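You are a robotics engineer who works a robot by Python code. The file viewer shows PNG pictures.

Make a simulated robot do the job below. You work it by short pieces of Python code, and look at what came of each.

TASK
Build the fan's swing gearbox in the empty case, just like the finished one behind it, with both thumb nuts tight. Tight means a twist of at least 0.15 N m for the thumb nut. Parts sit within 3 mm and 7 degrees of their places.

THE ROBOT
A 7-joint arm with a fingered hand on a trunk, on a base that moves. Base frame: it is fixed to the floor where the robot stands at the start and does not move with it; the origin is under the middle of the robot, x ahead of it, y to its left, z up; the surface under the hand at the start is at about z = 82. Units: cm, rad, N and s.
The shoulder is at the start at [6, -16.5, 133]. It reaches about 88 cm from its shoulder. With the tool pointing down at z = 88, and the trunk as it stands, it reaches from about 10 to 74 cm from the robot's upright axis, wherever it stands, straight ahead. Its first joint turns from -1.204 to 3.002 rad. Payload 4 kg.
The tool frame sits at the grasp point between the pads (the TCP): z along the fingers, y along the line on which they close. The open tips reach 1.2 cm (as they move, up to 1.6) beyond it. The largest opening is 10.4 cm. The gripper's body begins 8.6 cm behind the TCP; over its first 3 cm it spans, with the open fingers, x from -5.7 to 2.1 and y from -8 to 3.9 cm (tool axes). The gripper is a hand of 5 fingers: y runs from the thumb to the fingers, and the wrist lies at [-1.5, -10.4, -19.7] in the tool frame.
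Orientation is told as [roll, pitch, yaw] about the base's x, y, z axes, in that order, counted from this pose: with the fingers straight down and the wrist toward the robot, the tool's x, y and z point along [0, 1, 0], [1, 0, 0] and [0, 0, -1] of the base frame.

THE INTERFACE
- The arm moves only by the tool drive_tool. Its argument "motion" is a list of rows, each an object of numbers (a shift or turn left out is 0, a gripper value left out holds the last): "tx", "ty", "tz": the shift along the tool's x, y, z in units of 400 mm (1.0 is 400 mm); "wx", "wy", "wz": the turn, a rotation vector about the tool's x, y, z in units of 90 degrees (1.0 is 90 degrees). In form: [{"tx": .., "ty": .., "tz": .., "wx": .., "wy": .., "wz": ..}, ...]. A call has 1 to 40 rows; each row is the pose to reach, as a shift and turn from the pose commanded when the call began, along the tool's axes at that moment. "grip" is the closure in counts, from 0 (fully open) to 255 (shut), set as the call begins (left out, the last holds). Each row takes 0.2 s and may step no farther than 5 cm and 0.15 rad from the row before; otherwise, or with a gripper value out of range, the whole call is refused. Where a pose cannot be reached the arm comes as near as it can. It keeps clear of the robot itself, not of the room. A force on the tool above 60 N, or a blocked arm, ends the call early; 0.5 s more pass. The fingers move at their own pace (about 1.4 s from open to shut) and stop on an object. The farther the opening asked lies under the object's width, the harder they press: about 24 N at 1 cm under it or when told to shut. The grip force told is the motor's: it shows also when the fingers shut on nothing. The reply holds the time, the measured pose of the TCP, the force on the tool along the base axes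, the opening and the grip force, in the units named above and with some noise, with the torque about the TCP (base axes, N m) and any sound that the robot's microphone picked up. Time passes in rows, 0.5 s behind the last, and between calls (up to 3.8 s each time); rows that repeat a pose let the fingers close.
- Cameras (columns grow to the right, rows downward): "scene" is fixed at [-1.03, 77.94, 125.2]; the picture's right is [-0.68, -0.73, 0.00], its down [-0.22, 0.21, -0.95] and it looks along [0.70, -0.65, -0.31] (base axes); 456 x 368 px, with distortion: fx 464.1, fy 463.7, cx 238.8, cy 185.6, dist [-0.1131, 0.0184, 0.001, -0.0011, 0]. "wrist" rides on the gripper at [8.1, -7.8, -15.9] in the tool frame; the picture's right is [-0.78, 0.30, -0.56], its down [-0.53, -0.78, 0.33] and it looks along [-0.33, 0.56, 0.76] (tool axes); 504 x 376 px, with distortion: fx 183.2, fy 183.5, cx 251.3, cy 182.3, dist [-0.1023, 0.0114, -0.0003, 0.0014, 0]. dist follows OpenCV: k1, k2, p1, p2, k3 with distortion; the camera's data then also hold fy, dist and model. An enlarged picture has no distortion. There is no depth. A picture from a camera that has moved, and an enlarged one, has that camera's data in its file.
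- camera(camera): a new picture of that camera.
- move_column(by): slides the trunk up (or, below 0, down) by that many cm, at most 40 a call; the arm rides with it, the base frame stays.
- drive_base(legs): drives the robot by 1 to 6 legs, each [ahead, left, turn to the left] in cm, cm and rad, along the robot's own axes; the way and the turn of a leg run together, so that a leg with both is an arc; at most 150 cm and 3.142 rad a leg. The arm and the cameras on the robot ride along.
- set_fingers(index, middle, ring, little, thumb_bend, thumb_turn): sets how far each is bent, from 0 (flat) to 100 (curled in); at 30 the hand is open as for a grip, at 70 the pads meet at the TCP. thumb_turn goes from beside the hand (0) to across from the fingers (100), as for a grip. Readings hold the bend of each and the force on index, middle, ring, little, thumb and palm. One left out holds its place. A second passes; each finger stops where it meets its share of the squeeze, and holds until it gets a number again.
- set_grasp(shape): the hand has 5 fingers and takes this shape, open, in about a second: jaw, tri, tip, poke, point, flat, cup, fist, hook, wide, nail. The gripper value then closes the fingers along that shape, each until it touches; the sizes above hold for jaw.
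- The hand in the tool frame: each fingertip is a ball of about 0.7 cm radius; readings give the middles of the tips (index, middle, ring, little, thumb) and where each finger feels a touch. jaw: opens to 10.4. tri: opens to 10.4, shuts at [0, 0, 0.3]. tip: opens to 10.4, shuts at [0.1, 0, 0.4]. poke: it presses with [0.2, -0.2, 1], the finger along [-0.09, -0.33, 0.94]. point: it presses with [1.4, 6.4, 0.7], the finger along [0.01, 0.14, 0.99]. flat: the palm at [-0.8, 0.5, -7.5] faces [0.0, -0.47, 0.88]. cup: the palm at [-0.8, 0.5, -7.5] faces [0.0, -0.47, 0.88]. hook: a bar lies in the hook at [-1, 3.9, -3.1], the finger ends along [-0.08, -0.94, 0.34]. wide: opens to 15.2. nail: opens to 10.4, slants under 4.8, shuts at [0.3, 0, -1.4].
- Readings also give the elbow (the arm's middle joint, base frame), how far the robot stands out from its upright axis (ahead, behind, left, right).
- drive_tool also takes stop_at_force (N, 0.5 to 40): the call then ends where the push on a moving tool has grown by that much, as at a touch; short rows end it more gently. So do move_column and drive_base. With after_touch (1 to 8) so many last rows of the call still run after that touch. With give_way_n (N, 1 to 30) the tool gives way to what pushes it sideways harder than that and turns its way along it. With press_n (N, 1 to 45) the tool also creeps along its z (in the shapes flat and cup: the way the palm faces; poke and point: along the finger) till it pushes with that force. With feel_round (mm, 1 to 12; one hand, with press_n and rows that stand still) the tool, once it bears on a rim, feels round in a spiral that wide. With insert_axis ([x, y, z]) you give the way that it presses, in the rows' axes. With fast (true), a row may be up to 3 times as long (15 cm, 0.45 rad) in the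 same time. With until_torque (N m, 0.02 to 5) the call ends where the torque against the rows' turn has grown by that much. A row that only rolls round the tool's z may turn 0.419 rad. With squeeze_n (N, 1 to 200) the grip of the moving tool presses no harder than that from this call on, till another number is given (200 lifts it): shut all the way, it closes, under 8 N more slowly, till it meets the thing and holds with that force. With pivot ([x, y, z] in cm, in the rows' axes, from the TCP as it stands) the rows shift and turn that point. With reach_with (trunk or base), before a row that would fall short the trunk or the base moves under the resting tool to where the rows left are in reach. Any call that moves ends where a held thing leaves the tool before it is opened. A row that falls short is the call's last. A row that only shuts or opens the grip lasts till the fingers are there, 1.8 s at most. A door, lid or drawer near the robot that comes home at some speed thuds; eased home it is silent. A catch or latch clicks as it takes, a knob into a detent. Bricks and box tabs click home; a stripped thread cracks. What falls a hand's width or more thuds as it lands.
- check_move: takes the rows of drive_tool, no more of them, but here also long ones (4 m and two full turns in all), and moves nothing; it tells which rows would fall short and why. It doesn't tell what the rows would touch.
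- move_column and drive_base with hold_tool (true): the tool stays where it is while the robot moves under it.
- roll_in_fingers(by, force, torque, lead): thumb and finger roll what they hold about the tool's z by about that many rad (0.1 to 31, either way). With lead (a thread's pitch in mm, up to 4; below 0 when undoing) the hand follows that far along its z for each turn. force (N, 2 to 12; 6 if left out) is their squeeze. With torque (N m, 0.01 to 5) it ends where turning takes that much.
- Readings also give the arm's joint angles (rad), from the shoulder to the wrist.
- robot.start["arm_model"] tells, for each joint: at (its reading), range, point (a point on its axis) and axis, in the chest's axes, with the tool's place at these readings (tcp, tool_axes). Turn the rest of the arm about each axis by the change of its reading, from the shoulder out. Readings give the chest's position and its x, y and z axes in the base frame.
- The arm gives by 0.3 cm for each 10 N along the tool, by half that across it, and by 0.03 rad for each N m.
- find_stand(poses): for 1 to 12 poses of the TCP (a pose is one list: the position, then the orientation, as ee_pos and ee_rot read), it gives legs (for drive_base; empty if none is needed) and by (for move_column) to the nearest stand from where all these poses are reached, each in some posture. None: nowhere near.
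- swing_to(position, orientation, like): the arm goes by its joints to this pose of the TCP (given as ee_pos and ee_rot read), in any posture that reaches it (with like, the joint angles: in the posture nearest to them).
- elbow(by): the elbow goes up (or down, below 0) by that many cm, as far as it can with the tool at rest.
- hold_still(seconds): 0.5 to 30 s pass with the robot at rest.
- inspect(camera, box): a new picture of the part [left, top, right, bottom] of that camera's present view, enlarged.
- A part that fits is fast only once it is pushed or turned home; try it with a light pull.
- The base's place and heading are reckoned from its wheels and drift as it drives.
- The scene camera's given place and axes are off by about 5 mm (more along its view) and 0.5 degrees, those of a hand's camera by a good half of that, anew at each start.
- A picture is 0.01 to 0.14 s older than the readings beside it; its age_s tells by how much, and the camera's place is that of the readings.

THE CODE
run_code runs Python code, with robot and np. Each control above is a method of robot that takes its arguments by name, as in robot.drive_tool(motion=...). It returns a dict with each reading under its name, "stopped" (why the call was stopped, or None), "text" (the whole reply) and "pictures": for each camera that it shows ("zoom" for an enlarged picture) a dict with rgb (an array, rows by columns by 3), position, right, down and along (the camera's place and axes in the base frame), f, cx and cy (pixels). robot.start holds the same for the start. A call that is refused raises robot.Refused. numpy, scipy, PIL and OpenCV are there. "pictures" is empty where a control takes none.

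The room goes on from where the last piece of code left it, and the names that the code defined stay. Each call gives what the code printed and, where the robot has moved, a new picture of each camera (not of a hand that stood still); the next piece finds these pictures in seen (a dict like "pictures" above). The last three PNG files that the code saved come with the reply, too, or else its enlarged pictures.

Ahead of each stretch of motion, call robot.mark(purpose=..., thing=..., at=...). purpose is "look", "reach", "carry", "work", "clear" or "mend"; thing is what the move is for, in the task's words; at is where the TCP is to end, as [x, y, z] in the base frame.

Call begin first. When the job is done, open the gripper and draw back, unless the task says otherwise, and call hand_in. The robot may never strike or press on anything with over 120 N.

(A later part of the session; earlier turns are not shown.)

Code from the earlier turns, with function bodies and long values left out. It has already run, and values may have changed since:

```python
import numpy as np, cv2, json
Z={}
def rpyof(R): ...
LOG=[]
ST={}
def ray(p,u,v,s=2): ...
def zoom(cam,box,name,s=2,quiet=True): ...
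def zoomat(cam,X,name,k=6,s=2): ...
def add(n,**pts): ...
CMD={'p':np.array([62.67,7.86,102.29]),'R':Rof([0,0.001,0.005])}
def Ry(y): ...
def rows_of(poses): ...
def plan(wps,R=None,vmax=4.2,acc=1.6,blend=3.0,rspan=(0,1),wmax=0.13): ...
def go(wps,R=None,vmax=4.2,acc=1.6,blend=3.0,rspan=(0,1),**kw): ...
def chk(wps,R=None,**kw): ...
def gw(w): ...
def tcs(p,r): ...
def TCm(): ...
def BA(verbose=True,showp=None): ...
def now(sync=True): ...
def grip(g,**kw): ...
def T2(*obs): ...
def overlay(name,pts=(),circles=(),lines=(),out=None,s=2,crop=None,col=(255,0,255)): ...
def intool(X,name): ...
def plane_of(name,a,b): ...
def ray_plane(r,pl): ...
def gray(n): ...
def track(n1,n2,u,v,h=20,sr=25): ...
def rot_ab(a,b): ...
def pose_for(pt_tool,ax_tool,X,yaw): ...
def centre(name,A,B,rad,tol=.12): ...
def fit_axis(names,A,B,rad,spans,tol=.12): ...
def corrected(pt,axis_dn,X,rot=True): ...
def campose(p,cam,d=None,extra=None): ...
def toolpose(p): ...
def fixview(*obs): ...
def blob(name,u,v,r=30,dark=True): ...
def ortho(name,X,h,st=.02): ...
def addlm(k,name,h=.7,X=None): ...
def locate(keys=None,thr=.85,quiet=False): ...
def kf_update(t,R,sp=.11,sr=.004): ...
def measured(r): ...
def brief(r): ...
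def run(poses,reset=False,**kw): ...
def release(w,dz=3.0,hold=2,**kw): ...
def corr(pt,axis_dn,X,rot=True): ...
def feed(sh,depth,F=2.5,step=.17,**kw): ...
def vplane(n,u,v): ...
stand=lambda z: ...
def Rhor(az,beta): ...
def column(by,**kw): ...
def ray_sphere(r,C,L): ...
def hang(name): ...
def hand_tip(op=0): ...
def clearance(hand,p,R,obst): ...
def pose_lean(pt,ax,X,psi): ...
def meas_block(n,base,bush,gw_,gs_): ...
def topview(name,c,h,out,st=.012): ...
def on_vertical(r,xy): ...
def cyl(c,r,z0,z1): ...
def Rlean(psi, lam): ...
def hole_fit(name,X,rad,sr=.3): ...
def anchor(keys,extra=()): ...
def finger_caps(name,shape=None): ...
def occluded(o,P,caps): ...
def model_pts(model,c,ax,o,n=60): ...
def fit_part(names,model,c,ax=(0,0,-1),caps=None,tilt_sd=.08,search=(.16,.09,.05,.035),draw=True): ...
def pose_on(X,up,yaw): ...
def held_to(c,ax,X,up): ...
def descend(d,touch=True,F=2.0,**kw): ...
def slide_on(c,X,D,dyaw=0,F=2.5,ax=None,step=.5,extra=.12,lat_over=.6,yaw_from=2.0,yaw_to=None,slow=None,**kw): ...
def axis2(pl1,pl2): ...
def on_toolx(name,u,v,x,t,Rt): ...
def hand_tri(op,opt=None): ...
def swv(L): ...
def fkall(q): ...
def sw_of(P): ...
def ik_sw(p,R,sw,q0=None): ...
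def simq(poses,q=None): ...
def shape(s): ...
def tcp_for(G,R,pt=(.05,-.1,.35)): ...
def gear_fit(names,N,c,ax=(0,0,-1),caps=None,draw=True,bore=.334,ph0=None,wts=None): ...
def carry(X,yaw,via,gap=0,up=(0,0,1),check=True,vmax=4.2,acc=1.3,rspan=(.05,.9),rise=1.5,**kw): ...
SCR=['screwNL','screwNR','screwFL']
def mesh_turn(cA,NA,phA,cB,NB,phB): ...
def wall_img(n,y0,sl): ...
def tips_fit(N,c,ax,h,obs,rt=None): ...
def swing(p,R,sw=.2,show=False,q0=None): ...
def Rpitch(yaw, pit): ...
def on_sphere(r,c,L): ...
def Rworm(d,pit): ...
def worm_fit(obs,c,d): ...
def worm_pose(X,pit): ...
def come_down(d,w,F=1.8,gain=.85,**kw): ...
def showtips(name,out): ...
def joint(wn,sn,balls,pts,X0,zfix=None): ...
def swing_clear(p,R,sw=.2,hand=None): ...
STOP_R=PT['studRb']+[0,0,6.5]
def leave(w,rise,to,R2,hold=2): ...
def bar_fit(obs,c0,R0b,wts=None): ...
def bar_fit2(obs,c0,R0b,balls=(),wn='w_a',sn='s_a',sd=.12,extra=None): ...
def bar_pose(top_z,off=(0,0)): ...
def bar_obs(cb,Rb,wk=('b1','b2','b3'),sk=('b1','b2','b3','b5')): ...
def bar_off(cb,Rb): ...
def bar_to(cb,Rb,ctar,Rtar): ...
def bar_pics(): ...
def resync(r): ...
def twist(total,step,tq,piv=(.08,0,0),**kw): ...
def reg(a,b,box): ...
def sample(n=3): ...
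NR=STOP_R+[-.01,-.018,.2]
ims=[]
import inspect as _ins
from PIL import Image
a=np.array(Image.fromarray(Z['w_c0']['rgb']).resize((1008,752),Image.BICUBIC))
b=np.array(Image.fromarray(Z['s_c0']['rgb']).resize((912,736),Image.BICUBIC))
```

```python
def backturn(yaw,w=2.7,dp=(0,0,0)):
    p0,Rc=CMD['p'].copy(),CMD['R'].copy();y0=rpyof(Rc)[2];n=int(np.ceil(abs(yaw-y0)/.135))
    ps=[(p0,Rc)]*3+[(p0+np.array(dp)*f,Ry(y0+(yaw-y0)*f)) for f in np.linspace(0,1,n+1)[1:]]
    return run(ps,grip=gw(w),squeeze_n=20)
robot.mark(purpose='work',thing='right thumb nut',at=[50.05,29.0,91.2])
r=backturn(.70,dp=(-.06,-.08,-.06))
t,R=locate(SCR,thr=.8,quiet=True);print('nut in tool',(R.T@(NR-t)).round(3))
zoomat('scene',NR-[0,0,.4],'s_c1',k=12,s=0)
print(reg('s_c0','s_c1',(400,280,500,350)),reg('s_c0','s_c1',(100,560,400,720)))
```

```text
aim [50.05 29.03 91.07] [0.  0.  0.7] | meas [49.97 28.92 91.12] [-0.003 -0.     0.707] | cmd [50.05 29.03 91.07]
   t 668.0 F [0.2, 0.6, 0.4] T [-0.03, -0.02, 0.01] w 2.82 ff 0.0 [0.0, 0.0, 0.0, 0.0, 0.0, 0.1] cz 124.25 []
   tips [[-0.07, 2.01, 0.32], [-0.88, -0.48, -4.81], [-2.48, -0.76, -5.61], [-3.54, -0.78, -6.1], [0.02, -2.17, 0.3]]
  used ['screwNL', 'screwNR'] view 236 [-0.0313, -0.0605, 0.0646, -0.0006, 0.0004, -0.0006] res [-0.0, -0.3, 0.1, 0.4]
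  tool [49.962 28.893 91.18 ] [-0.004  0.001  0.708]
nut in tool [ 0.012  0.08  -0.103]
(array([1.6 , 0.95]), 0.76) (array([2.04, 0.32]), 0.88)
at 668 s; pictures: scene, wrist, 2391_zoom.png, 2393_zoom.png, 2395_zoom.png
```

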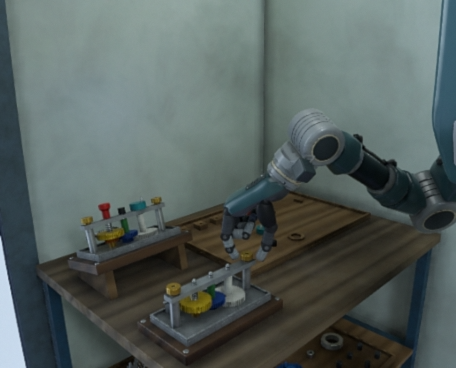

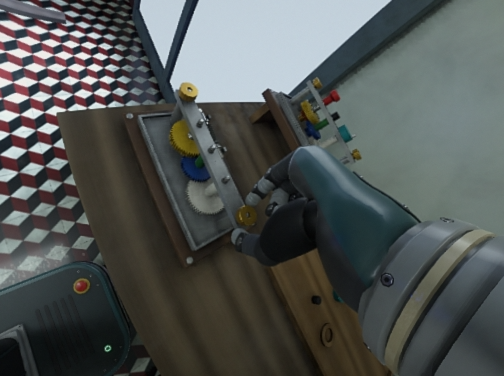

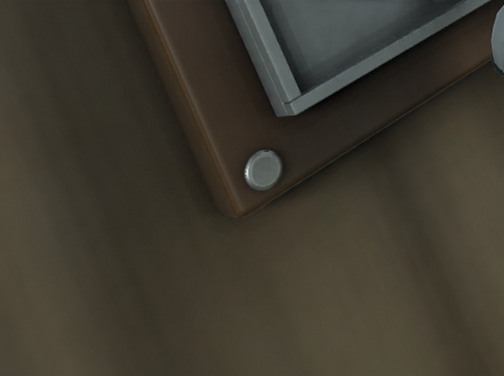

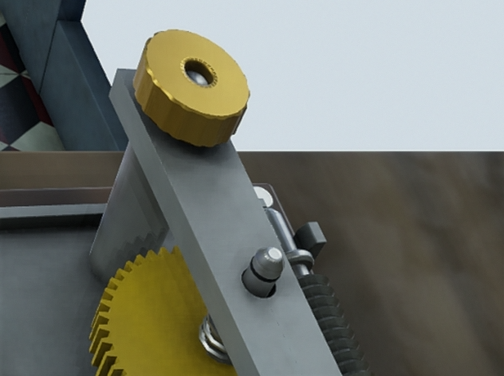

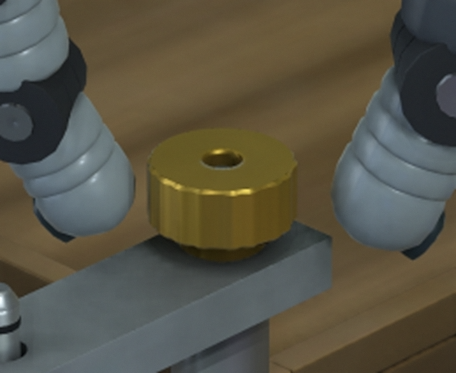

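```python
d=R@(R.T@(NR-t)-np.array([-.0,-.03,-.05]));print(d)
d[2]=.03
p=CMD['p']+d*[.8,.8,1]
r=run([(p,CMD['R'])]*2,grip=255,squeeze_n=7)
T=np.array(r['fingertips'])
if max(abs(T[0,0]),abs(T[4,0]))<.2 and abs(r['force'][2])<2.5:
    r=run([(CMD['p'].copy(),CMD['R'])]*3,grip=255,squeeze_n=200)
    T=np.array(r['fingertips'])
    zoomat('wrist',NR-[0,0,.4],'w_d0',k=6,s=0);zoomat('scene',NR-[0,0,.4],'s_d0',k=12,s=0)
    if max(abs(T[0,0]),abs(T[4,0]))<.25:
        r=twist(.19,.03,.26,piv=(0,0,0));sample(2)
        zoomat('wrist',NR-[0,0,.4],'w_d1',k=6,s=0);zoomat('scene',NR-[0,0,.4],'s_d1',k=12,s=0)
        im=np.vstack([Z[n]['rgb'][120:270,130:320] for n in ('s_d0','s_d1')]);Image.fromarray(im).resize((190*4,300*4),Image.BICUBIC).save('cmp.png')
```

```text
[0.076 0.08  0.053]
aim [50.11 29.09 91.1 ] [0.  0.  0.7] | meas [50.04 29.03 91.15] [-0.002 -0.001  0.703] | cmd [50.11 29.09 91.1 ]
   t 669.7 F [1.6, -0.6, -0.4] T [0.0, 0.0, 0.05] w 1.52 ff 6.7 [6.6, 0.1, 0.1, 0.0, 6.6, 0.0] cz 124.25 ['touch: [[0.02, 0.98, 0.36], -, -, -, [-0.01, -1.0, 0.27]]']
   tips [[0.05, 1.55, 0.37], [-0.93, -0.38, -5.32], [-2.45, -0.66, -6.07], [-3.6, -0.83, -6.79], [-0.02, -1.59, 0.24]]
aim [50.11 29.09 91.1 ] [0.  0.  0.7] | meas [50.01 29.03 91.14] [-0.002 -0.001  0.703] | cmd [50.11 29.09 91.1 ]
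   t 670.5 F [0.4, -0.8, -0.3] T [0.0, 0.0, 0.0] w 1.35 ff 23.6 [22.6, 0.0, 0.1, 0.0, 23.1, 0.0] cz 124.25 ['mean force: [0.22, -0.57, -0.39]', 'touch: [[0.02, 1.06, 0.42], -, -, -, [0.0, -1.07, 0.29]]']
   tips [[-0.02, 1.43, 0.44], [-0.81, -0.18, -5.75], [-2.46, -0.51, -6.52], [-3.66, -0.64, -7.04], [0.04, -1.42, 0.35]]
meas [50.09 29.14 91.14] [ 0.004 -0.001  0.517]
   t 672.6 F [0.2, 0.6, 0.0] T [0.02, -0.03, 0.1] w 1.25 ff 24.4 [23.3, 0.1, 0.0, 0.1, 23.4, 0.1] cz 124.17 ['touch: [[0.0, 0.97, 0.42], -, -, -, [-0.12, -1.05, 0.2]]']
   tips [[0.17, 1.44, 0.37], [-0.82, -0.29, -5.91], [-2.5, -0.43, -6.5], [-3.67, -0.48, -7.01], [-0.16, -1.47, 0.29]]
673.1 T [0.03, 0.0, 0.11] F [-0.79, 0.66, -0.15] [23.3, 0.0, 0.0, 0.0, 23.5, 0.0] [[0.17, 1.44, 0.37], [-0.82, -0.29, -5.91], [-0.16, -1.47, 0.29]] ['touch: [[0.04, 0.95, 0.35], -, -, -, [-0.1, -0.99, 0.26]]']
673.6 T [0.05, -0.04, 0.15] F [-0.69, -0.1, 0.12] [23.8, 0.0, 0.1, 0.1, 24.4, 0.1] [[0.09, 1.34, 0.48], [-0.82, -0.29, -5.91], [0.08, -1.49, 0.35]] ['touch: [[-0.06, 0.9, 0.36], -, -, -, [-0.05, -0.98, 0.34]]']
at 674 s; pictures: scene, wrist, cmp.png
```

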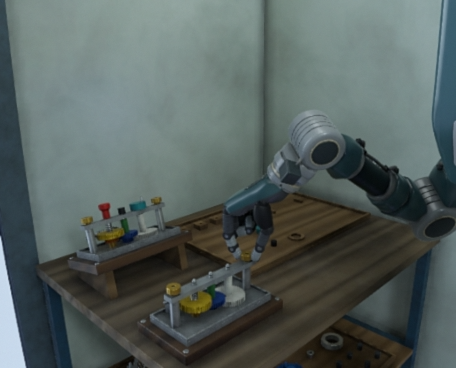

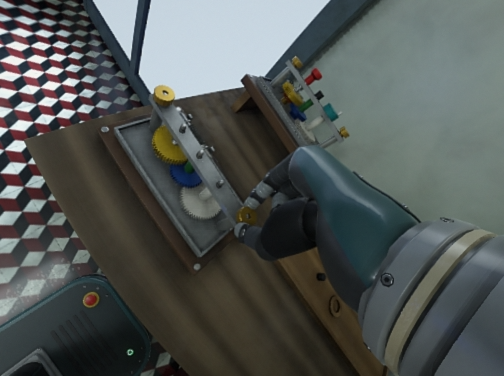

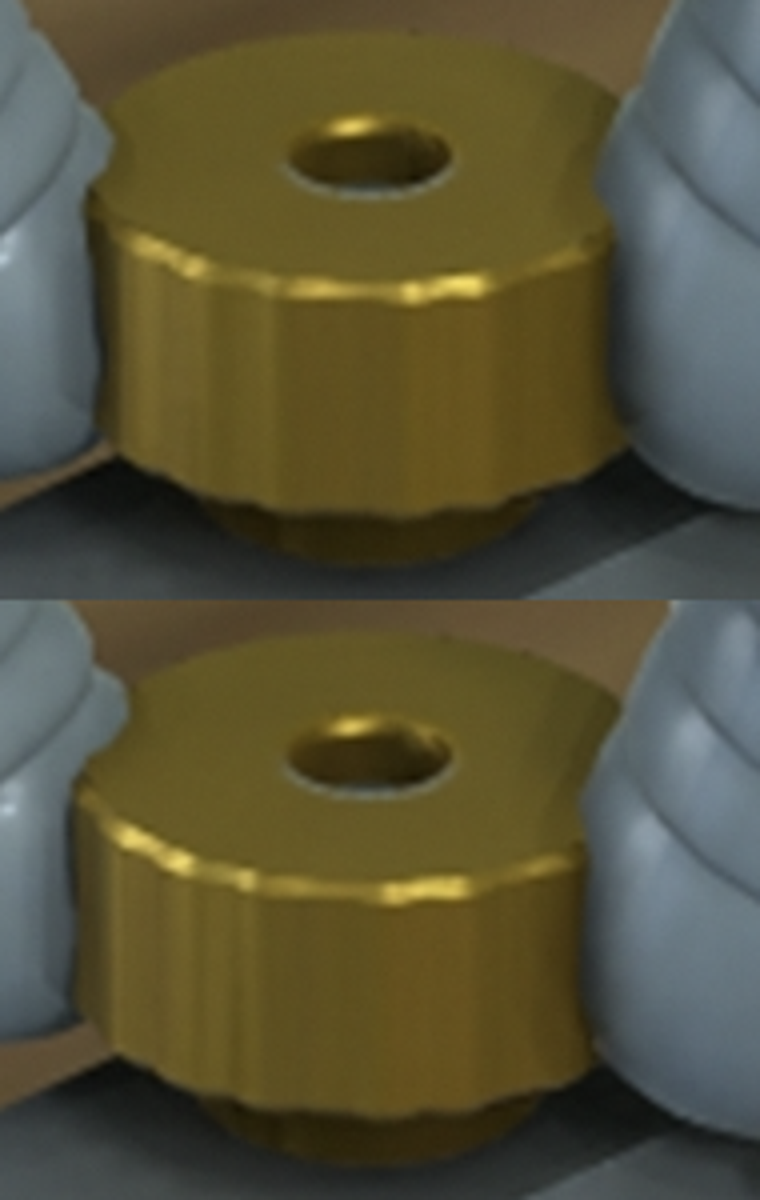

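```python
r=twist(.2,.03,.26,piv=(0,0,0));sample(2)
zoomat('wrist',NR-[0,0,.4],'w_d2',k=6,s=0);zoomat('scene',NR-[0,0,.4],'s_d2',k=12,s=0)
im=np.vstack([Z[n]['rgb'][120:270,130:320] for n in ('s_d1','s_d2')]);Image.fromarray(im).resize((190*4,300*4),Image.BICUBIC).save('cmp.png')
```

```text
meas [50.   29.1  91.12] [ 0.002 -0.002  0.317]
   t 675.4 F [-1.4, 0.7, 0.0] T [0.06, -0.03, 0.15] w 1.34 ff 23.8 [23.8, 0.0, 0.0, 0.0, 24.7, 0.0] cz 124.17 ['touch: [[0.0, 1.02, 0.42], -, -, -, [0.07, -0.94, 0.31]]']
   tips [[0.09, 1.34, 0.48], [-0.82, -0.29, -5.91], [-2.5, -0.43, -6.5], [-3.67, -0.48, -7.01], [0.08, -1.49, 0.35]]
675.9 T [0.05, -0.01, 0.12] F [-1.3, 0.46, 0.16] [23.8, 0.0, 0.1, 0.1, 24.6, 0.1] [[0.09, 1.34, 0.48], [-0.82, -0.29, -5.91], [0.08, -1.49, 0.35]] ['touch: [[0.04, 0.99, 0.37], -, -, -, [0.1, -1.0, 0.27]]']
676.4 T [0.0, -0.03, 0.18] F [-0.91, 0.28, 0.16] [23.8, 0.0, 0.0, 0.1, 24.6, 0.1] [[0.09, 1.34, 0.48], [-0.82, -0.29, -5.91], [0.08, -1.49, 0.35]] ['touch: [[0.01, 1.06, 0.41], -, -, -, [0.03, -1.03, 0.28]]']
at 676 s; pictures: scene, wrist, cmp.png
```

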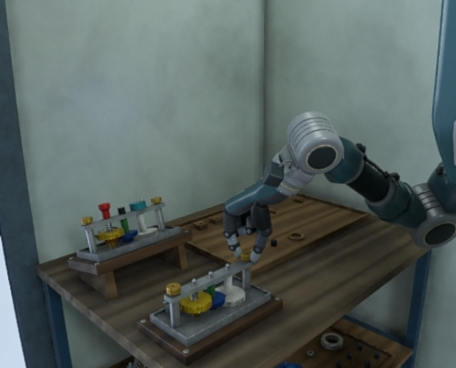

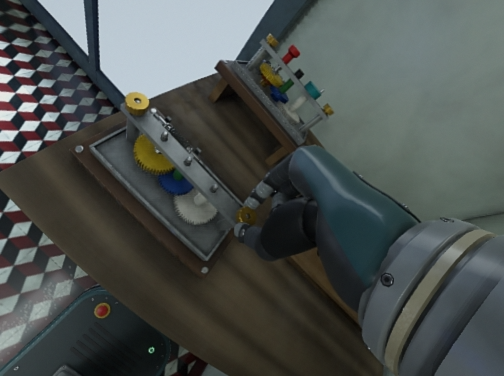

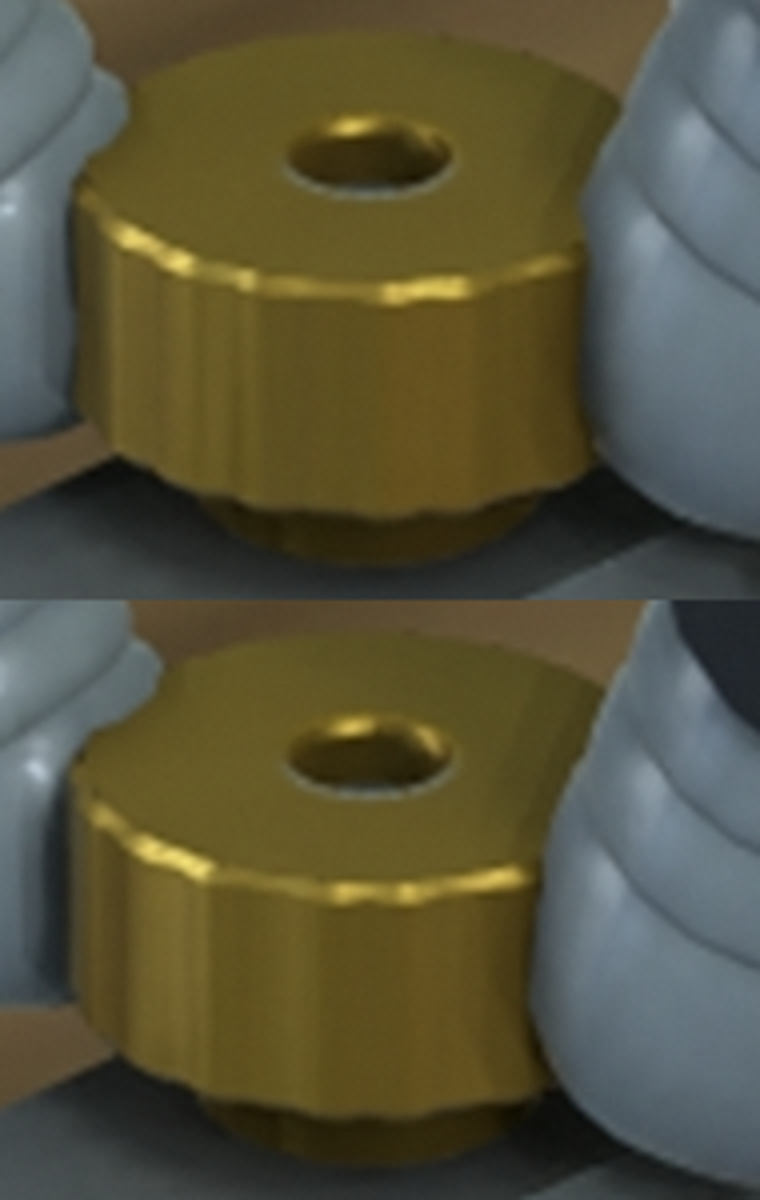

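```python
r=twist(.21,.03,.26,piv=(0,0,0));sample(2)
zoomat('wrist',NR-[0,0,.4],'w_d3',k=6,s=0);zoomat('scene',NR-[0,0,.4],'s_d3',k=12,s=0)
im=np.vstack([Z[n]['rgb'][120:270,130:320] for n in ('s_d2','s_d3')]);Image.fromarray(im).resize((190*4,300*4),Image.BICUBIC).save('cmp.png')
```

```text
meas [50.01 29.04 91.14] [0.004 0.002 0.11 ]
   t 678.1 F [-0.8, -0.5, 0.0] T [0.02, -0.06, 0.17] w 1.31 ff 23.8 [23.1, 0.0, 0.0, 0.1, 23.8, 0.0] cz 124.13 ['touch: [[-0.04, 1.05, 0.48], -, -, -, [0.01, -0.98, 0.31]]']
   tips [[0.11, 1.42, 0.35], [-0.82, -0.29, -5.91], [-2.5, -0.43, -6.5], [-3.67, -0.48, -7.01], [0.08, -1.49, 0.35]]
678.6 T [0.04, -0.01, 0.19] F [-0.77, -0.39, -0.25] [23.0, 0.0, 0.1, 0.0, 23.9, 0.1] [[0.11, 1.42, 0.35], [-0.82, -0.29, -5.91], [0.08, -1.49, 0.35]] ['touch: [[0.02, 0.92, 0.36], -, -, -, [-0.01, -0.88, 0.27]]']
679.1 T [0.0, -0.06, 0.14] F [-0.97, -1.08, -0.05] [23.0, 0.0, 0.0, 0.1, 23.7, 0.0] [[0.11, 1.42, 0.35], [-0.82, -0.29, -5.91], [0.08, -1.49, 0.35]] ['touch: [[0.06, 1.07, 0.41], -, -, -, [0.18, -0.98, 0.29]]']
at 679 s; pictures: scene, wrist, cmp.png
```

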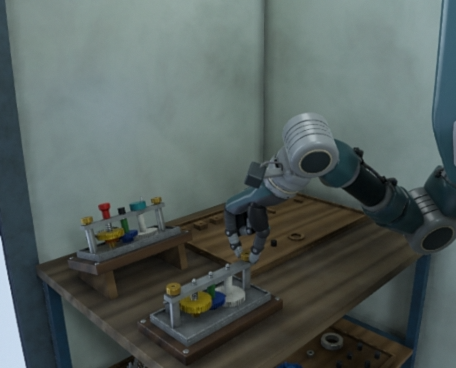

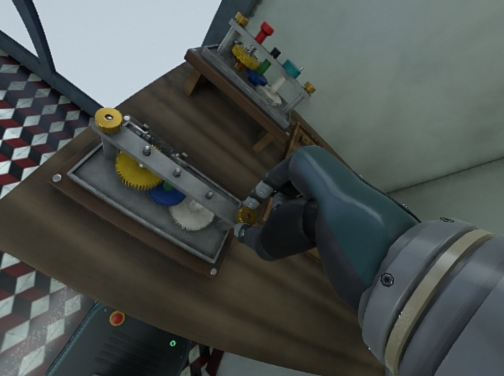

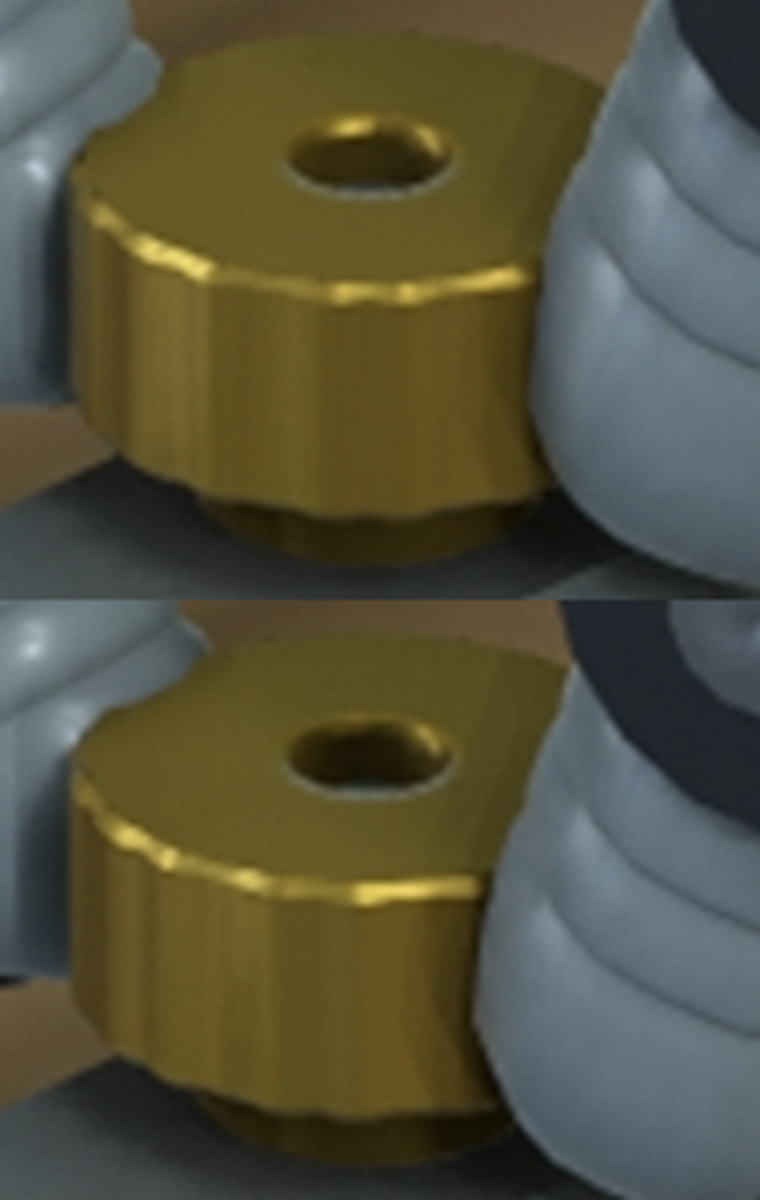

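```python
r=backturn(.70,dp=(0,0,0))
t,R=locate(SCR,thr=.8,quiet=True);e=R.T@(NR-t);print('nut in tool',e.round(3))
d=R@(e-np.array([0,-.03,-.08]));print(d)
if np.linalg.norm(d)<.3:
    p=CMD['p']+d*[.8,.8,.5]
    r=run([(p,CMD['R'])]*2,grip=255,squeeze_n=7)
    T=np.array(r['fingertips'])
    if max(abs(T[0,0]),abs(T[4,0]))<.2 and abs(r['force'][2])<2.5:
        r=run([(CMD['p'].copy(),CMD['R'])]*3,grip=255,squeeze_n=200)
        T=np.array(r['fingertips'])
        zoomat('scene',NR-[0,0,.4],'s_e0',k=12,s=0)
        if max(abs(T[0,0]),abs(T[4,0]))<.25:
            r=twist(.58,.03,.27,piv=(0,0,0));sample(2)
            zoomat('scene',NR-[0,0,.4],'s_e1',k=12,s=0)
            im=np.vstack([Z[n]['rgb'][120:270,130:320] for n in ('s_e0','s_e1')]);Image.fromarray(im).resize((190*4,300*4),Image.BICUBIC).save('cmp.png')
```

```text
aim [50.11 29.09 91.1 ] [0.  0.  0.7] | meas [50.04 29.   91.33] [-0.002 -0.     0.701] | cmd [50.11 29.09 91.1 ]
   t 682.0 F [-1.1, 0.5, 0.0] T [-0.04, 0.0, 0.04] w 2.74 ff 0.0 [0.0, 0.1, 0.0, 0.0, 0.0, 0.1] cz 124.13 []
   tips [[0.09, 2.16, 0.35], [-0.91, -0.38, -4.81], [-2.46, -0.7, -5.47], [-3.61, -0.84, -6.21], [-0.03, -2.2, 0.32]]
  used ['screwNL', 'screwNR'] view 248 [-0.0108, -0.0313, -0.0337, -0.0009, 0.0005, -0.0017] res [0.2, 0.1, -0.2, 0.1]
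  tool [50.015 28.967 91.385] [-0.003  0.001  0.701]
nut in tool [-0.01  -0.009  0.102]
[ 0.023  0.006 -0.182]
aim [50.13 29.09 91.01] [0.  0.  0.7] | meas [50.05 29.1  91.15] [-0.002 -0.002  0.702] | cmd [50.13 29.09 91.01]
   t 683.6 F [0.5, 1.3, 0.4] T [-0.01, 0.02, 0.06] w 1.69 ff 6.8 [6.9, 0.0, 0.0, 0.1, 6.0, 0.1] cz 124.13 ['touch: [[0.01, 1.0, 0.46], -, -, -, [0.09, -1.1, 0.3]]']
   tips [[0.1, 1.38, 0.36], [-0.87, -0.43, -5.38], [-2.52, -0.71, -6.19], [-3.61, -0.65, -6.76], [-0.03, -1.61, 0.29]]
aim [50.13 29.09 91.01] [0.  0.  0.7] | meas [50.04 29.08 91.13] [-0.002 -0.002  0.701] | cmd [50.13 29.09 91.01]
   t 684.5 F [-0.1, -0.1, -0.4] T [0.01, -0.05, 0.03] w 1.44 ff 24.2 [21.5, 0.0, 0.0, 0.1, 21.0, 0.0] cz 124.13 ['mean force: [0.39, 0.82, -0.3]', 'touch: [[0.13, 1.06, 0.4], -, -, -, [-0.01, -0.94, 0.2]]']
   tips [[0.1, 1.38, 0.36], [-0.87, -0.3, -5.8], [-2.56, -0.4, -6.5], [-3.75, -0.6, -6.99], [-0.01, -1.52, 0.19]]
meas [50.43 29.52 91.31] [ 0.009 -0.004  0.313]
   t 688.7 F [6.7, 6.6, -2.1] T [0.0, -0.05, -0.01] w 0.46 ff 23.7 [0.1, 0.0, 0.0, 0.1, 0.1, 0.0] cz 124.1 ['stopped in row 15: the held thing left the tool; the commanded pose is now the measured one']
   tips [[0.2, 0.49, 0.23], [-0.93, -0.31, -5.92], [-2.67, -0.46, -6.46], [-3.69, -0.55, -7.15], [1.01, 0.68, -0.33]]
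689.2 T [0.02, 0.0, 0.0] F [5.87, 6.54, -1.4] [0.1, 0.1, 0.1, 0.0, 12.7, 0.0] [[0.12, 0.95, 0.4], [-0.96, -0.47, -5.11], [1.08, 0.55, -0.24]] ['touch: [-, -, -, -, [0.55, 0.44, 0.0]]']
689.7 T [0.02, 0.01, 0.01] F [4.09, 6.21, 0.08] [0.0, 0.0, 0.0, 0.0, 0.1, 0.0] [[0.05, 0.68, 0.32], [-0.96, -0.47, -5.11], [1.09, 0.8, -0.35]] []
at 690 s; pictures: scene, wrist, cmp.png
```

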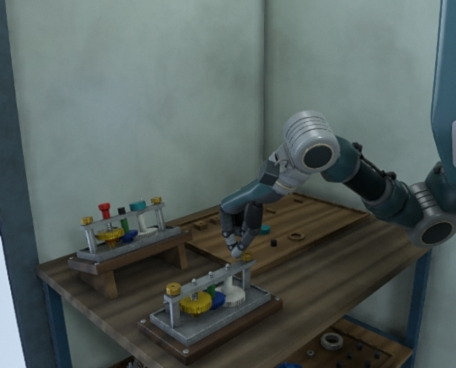

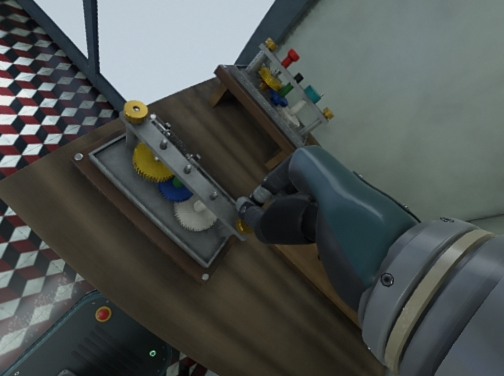

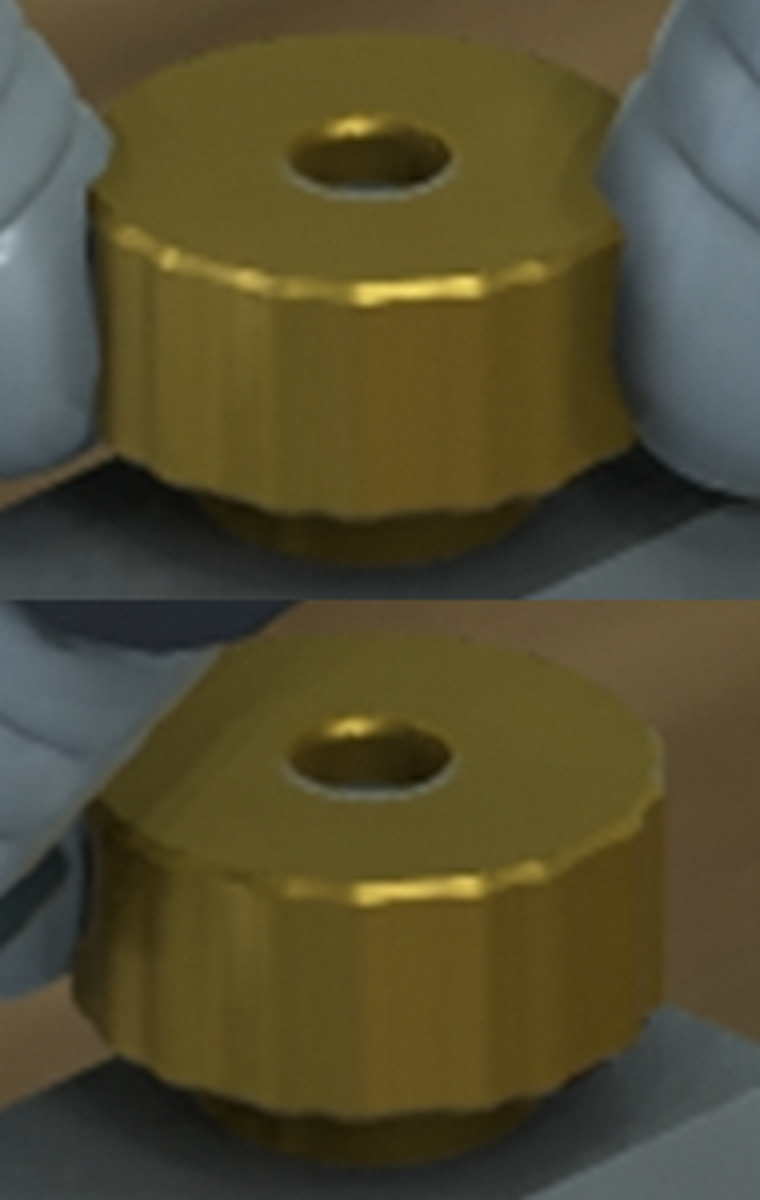

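```python
for L in LOG:
    if L.get('shape')=='tri':
        T=L['fingertips'];tc=L.get('touch')
        print(L['t'],L['ee_pos'][2],'w',L['gripper_width'],L['finger forces'][:2],L['finger forces'][4],'I',T[0],'M',T[1],'Th',T[4],(tc[0],tc[1],tc[4]) if tc else '')
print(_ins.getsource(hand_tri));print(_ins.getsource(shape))
print(reg('s_e0','s_e1',(400,280,500,350)),reg('s_e0','s_e1',(100,600,400,720)),reg('s_e0','s_e1',(380,480,520,530)))
print(reg('s_d0','s_d3',(400,280,500,350)),reg('s_d0','s_d3',(100,600,400,720)))
zoomat('wrist',NR-[0,0,.4],'w_e1',k=4,s=2)
```

```text
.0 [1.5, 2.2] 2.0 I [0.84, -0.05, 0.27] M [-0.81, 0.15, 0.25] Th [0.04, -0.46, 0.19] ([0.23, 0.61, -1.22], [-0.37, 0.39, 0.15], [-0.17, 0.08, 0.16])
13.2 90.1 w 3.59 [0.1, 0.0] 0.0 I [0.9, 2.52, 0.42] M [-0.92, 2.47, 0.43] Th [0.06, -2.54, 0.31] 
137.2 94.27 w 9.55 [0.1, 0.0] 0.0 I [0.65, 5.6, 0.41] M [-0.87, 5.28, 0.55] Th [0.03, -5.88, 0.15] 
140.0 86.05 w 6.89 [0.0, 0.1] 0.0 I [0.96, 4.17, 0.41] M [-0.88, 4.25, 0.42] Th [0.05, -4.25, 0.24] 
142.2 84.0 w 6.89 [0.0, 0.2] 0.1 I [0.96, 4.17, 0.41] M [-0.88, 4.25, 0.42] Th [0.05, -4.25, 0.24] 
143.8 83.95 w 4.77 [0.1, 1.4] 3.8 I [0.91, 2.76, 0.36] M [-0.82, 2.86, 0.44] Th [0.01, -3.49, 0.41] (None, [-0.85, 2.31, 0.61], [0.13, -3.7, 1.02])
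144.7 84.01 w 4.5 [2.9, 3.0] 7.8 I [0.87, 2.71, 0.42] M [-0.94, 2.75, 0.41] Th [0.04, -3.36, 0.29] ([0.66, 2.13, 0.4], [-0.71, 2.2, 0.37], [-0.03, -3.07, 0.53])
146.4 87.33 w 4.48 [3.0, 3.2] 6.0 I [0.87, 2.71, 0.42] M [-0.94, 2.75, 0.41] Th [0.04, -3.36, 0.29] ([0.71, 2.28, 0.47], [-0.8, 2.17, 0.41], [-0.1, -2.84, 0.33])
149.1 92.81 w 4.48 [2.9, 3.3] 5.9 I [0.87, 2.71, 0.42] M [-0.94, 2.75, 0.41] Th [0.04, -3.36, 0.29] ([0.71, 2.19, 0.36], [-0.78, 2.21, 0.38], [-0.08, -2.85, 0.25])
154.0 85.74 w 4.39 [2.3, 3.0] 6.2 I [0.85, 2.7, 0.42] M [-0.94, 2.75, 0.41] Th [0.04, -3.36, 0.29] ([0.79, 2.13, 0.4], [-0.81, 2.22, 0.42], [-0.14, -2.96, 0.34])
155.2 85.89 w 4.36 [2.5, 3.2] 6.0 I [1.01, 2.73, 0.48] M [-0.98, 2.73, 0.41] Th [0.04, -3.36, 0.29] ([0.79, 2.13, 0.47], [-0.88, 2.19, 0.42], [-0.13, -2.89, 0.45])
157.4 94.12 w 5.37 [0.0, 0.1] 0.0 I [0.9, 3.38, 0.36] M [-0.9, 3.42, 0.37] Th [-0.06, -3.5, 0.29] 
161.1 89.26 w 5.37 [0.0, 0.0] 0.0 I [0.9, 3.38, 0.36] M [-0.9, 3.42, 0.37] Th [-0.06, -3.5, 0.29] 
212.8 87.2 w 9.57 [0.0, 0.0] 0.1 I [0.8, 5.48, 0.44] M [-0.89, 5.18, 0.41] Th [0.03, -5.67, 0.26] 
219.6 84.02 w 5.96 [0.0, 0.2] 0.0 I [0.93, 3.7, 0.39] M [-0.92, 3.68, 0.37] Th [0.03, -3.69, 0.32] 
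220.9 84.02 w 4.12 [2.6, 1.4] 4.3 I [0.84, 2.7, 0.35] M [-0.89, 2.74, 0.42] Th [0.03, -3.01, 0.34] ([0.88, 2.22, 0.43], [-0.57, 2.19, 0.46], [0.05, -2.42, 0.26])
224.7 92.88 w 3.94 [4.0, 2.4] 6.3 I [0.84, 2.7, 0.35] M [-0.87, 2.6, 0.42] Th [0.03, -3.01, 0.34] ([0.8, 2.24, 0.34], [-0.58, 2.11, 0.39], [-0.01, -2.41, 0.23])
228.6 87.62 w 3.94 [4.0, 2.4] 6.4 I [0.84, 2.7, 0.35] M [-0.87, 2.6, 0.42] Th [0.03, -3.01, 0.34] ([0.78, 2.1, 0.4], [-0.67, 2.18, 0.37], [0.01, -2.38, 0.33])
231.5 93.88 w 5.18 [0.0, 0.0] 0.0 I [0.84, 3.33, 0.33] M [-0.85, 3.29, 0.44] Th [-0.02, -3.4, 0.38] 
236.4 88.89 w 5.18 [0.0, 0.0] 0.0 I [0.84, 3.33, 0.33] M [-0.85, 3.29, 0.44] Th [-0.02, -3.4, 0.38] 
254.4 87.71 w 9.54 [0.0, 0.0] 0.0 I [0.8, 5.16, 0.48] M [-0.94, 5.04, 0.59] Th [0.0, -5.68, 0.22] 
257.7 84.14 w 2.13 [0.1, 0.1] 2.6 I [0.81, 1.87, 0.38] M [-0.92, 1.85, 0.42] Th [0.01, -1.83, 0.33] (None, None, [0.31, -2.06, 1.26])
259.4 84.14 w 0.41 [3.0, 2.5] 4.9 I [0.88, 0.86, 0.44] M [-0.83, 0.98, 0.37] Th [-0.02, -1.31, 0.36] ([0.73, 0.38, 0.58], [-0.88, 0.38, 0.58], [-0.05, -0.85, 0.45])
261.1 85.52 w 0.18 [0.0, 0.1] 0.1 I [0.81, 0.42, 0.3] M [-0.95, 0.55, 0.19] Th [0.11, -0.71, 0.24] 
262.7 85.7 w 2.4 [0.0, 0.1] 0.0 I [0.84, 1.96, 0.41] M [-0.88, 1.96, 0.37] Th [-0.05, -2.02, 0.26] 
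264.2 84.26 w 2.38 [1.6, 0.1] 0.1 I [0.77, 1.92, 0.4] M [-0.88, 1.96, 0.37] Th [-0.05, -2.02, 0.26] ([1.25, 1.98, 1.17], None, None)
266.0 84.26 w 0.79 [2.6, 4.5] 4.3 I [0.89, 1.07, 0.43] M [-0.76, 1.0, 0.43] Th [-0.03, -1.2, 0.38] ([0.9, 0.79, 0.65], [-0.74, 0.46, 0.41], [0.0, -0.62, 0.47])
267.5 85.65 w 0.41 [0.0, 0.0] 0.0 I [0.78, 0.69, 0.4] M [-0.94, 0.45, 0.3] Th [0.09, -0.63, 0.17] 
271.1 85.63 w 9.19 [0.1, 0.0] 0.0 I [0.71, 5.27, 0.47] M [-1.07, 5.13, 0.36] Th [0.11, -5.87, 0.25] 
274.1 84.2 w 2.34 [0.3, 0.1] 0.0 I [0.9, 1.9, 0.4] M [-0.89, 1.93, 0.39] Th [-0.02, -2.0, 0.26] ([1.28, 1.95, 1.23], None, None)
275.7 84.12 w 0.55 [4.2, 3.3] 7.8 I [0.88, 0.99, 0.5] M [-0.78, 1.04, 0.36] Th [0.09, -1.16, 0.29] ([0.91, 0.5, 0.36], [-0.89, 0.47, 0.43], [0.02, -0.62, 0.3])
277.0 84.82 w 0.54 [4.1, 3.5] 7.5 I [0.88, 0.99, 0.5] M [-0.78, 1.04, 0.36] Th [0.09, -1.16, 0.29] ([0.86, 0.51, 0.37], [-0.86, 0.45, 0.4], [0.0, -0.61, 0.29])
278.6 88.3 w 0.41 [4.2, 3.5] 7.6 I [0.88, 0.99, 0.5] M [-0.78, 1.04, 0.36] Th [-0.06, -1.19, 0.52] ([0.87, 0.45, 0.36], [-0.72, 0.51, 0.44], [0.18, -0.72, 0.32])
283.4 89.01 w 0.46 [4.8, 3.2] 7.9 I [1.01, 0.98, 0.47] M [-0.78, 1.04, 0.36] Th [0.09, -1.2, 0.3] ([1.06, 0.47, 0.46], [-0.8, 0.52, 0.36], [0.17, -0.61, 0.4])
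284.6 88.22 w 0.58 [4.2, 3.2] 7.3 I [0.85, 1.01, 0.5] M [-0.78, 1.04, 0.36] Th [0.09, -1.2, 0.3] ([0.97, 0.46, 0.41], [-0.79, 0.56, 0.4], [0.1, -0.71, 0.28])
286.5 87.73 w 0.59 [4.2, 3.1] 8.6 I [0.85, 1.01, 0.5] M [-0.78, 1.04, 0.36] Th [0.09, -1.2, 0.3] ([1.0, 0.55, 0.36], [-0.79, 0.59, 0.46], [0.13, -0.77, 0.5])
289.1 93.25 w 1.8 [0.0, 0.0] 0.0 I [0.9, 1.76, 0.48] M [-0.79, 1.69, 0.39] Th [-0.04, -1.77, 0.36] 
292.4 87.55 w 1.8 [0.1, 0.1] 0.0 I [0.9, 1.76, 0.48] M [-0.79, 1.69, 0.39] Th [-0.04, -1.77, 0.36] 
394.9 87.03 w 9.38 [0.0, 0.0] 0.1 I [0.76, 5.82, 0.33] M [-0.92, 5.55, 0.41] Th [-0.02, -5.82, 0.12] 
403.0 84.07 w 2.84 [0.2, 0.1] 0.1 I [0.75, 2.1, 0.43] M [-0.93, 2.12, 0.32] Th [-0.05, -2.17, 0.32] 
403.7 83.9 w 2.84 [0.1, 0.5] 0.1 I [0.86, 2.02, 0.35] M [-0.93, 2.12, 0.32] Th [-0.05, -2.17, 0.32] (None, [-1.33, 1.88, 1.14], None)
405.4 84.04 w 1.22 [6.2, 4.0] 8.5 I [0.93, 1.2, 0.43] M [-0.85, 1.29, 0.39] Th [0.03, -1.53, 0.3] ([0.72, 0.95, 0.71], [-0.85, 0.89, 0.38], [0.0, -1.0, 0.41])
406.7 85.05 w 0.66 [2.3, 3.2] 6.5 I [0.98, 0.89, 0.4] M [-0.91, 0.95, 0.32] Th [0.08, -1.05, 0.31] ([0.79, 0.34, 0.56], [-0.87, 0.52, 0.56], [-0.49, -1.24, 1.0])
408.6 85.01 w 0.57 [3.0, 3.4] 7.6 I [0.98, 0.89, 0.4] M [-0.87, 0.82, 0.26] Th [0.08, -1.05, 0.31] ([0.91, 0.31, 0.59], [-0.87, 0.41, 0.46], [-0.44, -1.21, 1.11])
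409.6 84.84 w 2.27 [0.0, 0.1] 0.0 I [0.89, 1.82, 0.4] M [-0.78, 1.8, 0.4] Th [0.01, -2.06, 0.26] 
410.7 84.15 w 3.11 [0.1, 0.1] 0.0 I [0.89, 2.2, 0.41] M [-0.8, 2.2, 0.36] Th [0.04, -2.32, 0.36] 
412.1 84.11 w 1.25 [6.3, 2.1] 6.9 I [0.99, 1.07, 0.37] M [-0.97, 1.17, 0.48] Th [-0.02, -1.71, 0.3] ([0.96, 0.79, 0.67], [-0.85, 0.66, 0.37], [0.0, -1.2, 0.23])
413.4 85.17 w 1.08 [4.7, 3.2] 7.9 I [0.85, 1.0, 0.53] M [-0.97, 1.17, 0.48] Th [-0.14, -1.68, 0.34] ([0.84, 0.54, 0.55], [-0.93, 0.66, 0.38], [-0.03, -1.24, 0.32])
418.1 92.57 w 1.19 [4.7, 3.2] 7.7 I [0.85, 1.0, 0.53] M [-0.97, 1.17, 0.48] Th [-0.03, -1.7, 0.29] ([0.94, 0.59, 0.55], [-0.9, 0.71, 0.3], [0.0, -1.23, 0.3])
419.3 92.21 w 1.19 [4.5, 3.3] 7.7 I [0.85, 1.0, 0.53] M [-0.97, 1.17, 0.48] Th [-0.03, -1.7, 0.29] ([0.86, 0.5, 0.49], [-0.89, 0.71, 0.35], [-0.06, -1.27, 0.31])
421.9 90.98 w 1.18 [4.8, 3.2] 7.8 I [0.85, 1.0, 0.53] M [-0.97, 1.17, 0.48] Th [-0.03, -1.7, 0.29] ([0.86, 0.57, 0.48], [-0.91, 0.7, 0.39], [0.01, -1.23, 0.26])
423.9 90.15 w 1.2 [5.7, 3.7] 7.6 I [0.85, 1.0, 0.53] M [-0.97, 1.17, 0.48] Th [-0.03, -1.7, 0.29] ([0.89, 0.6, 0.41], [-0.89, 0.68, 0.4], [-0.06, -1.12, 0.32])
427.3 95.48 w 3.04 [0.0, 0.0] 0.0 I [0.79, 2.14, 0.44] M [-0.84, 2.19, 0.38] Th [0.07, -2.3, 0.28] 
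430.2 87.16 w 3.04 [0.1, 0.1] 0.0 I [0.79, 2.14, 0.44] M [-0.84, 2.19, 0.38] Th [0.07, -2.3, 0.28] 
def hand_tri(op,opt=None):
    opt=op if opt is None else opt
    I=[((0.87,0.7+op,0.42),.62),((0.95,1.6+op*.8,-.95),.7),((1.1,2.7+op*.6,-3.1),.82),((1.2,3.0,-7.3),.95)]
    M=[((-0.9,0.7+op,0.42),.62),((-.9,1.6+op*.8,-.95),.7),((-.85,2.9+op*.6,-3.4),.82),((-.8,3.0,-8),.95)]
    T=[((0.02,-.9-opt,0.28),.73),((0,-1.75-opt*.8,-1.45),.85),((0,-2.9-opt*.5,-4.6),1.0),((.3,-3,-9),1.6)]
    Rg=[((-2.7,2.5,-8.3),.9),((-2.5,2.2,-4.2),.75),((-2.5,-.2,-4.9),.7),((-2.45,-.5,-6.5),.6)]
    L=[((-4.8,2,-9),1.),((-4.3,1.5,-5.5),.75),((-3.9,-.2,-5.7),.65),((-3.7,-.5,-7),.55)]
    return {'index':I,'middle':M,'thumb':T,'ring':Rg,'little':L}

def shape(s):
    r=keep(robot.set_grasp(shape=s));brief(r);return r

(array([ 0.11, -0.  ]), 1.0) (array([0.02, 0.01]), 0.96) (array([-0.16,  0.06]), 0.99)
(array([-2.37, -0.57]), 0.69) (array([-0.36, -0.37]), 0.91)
at 690 s; pictures: w_e1.png
```

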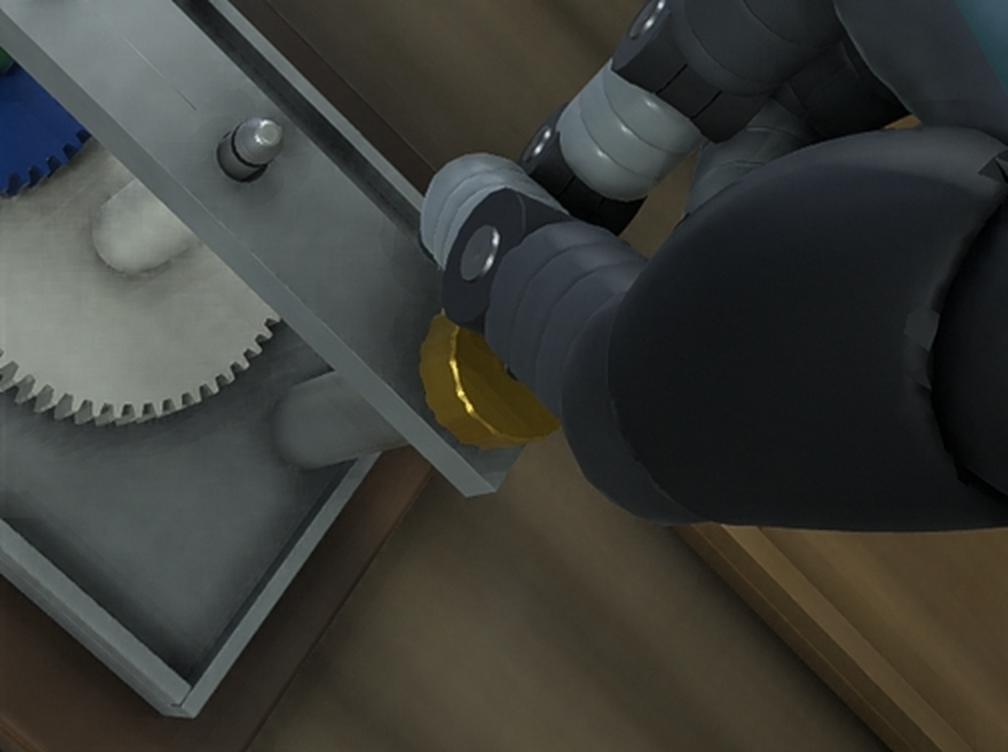

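```python
A=np.array([[L['t'],*L['torque'],*L['force'],max(L['finger forces']),L['ee_rot'][2]] for L in LOG if 'torque' in L and 'finger forces' in L])
fr=A[(np.linalg.norm(A[:,4:7],axis=1)<2)&((A[:,7]<1)|(A[:,0]<430))]
print(len(fr),'mean',fr[:,1:4].mean(0).round(4),'sd',fr[:,1:4].std(0).round(4))
for lo,hi in [(0,1),(1,2),(2,3),(3,5),(5,10),(10,20),(20,60)]:
    c=[[],[],[]]
    for i in range(len(fr)):
        for j in range(i+1,len(fr)):
            if lo<fr[j,0]-fr[i,0]<=hi:
                for k in range(3): c[k].append((fr[i,1+k]-fr[:,1+k].mean())*(fr[j,1+k]-fr[:,1+k].mean()))
    print(lo,hi,len(c[0]),[round(float(np.mean(c[k])/fr[:,1+k].var()),2) for k in range(3)])
for t0 in range(0,700,70):
    s=fr[(fr[:,0]>=t0)&(fr[:,0]<t0+70)];print(t0,len(s),s[:,1:4].mean(0).round(3) if len(s) else '')
import subprocess;print(subprocess.run('date -u',shell=True,capture_output=True,text=True).stdout)
```

```text
192 mean [ 0.001 -0.001  0.001] sd [0.021 0.023 0.02 ]
0 1 29 [-0.05, 0.14, -0.37]
1 2 63 [-0.04, -0.21, -0.01]
2 3 62 [0.17, 0.05, -0.13]
3 5 137 [0.08, -0.0, 0.13]
5 10 331 [-0.05, -0.01, 0.05]
10 20 649 [0.01, -0.07, 0.11]
20 60 2443 [0.02, -0.01, -0.01]
0 30 [ 0.005 -0.     0.007]
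70 30 [-0.003 -0.005 -0.003]
140 27 [-0.007  0.002 -0.003]
210 25 [-0.     0.002  0.002]
280 26 [ 0.005 -0.005 -0.005]
350 26 [ 0.007 -0.     0.006]
420 7 [-0.011  0.007  0.006]
490 7 [ 0.001 -0.009  0.003]
560 6 [ 0.008 -0.005  0.003]
630 8 [ 0.     0.006 -0.001]
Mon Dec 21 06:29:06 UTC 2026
at 690 s; pictures: none, as the robot has not moved
```

```python
robot.mark(purpose='mend',thing='right thumb nut',at=[50.05,28.98,93.0])
p0,Rc=CMD['p'].copy(),CMD['R'].copy();print(p0,rpyof(Rc))
p0=np.array([50.43,29.52,91.31])
r=run([(p0+[.05,.05,.1],Rc),(p0+[.08,.08,.5],Rc),(p0+[.08,.08,1.1],Ry(.35)),(p0+[0,0,1.6],Ry(.42))],squeeze_n=5)
r=run([(np.array([50.35,29.4,93.0]),Ry(.5)),(np.array([50.2,29.2,93.0]),Ry(.58)),(np.array([50.08,29.02,92.95]),Ry(.63)),(np.array([50.08,29.02,92.9]),Ry(.63))],grip=gw(2.7),squeeze_n=20)
t,R=locate(SCR,thr=.8,quiet=True);e=R.T@(NR-t);print('nut in tool',e.round(3))
zoomat('scene',NR+[0,0,.6],'s_f',k=8,s=2)
```

```text
[50.434 29.519 91.305] [ 0.009 -0.004  0.313]
aim [50.43 29.52 92.91] [0.   0.   0.42] | meas [50.27 29.45 92.67] [-0.002 -0.002  0.422] | cmd [50.37 29.5  92.82]
   t 691.7 F [0.1, -0.2, -0.7] T [0.01, 0.03, 0.01] w 0.0 ff 4.7 [0.1, 0.0, 0.1, 0.0, 0.0, 0.0] cz 124.15 []
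   tips [[0.11, 0.74, 0.43], [-0.83, -0.29, -5.78], [-2.49, -0.51, -6.5], [-3.69, -0.47, -6.94], [1.06, 0.27, 0.03]]
aim [50.08 29.02 92.9 ] [0.   0.   0.63] | meas [50.03 28.9  92.85] [0.    0.    0.635] | cmd [50.08 29.02 92.9 ]
   t 692.8 F [0.0, -0.1, 0.8] T [0.01, 0.0, -0.01] w 2.87 ff 0.0 [0.0, 0.1, 0.0, 0.0, 0.1, 0.0] cz 124.15 []
   tips [[-0.01, 2.02, 0.43], [-0.87, -0.45, -4.87], [-2.49, -0.77, -5.52], [-3.64, -0.85, -6.26], [0.0, -2.11, 0.29]]
  used ['screwNL', 'screwNR', 'screwFL'] view 255 [-0.0393, -0.0442, 0.1195, -0.0001, 0.0006, 0.0009] res [-0.7, -0.5, 0.5, 0.3, 0.5, 0.3]
  tool [50.025 28.839 92.931] [-0.     0.002  0.635]
nut in tool [0.099 0.063 1.648]
at 693 s; pictures: scene, wrist, s_f.png
```

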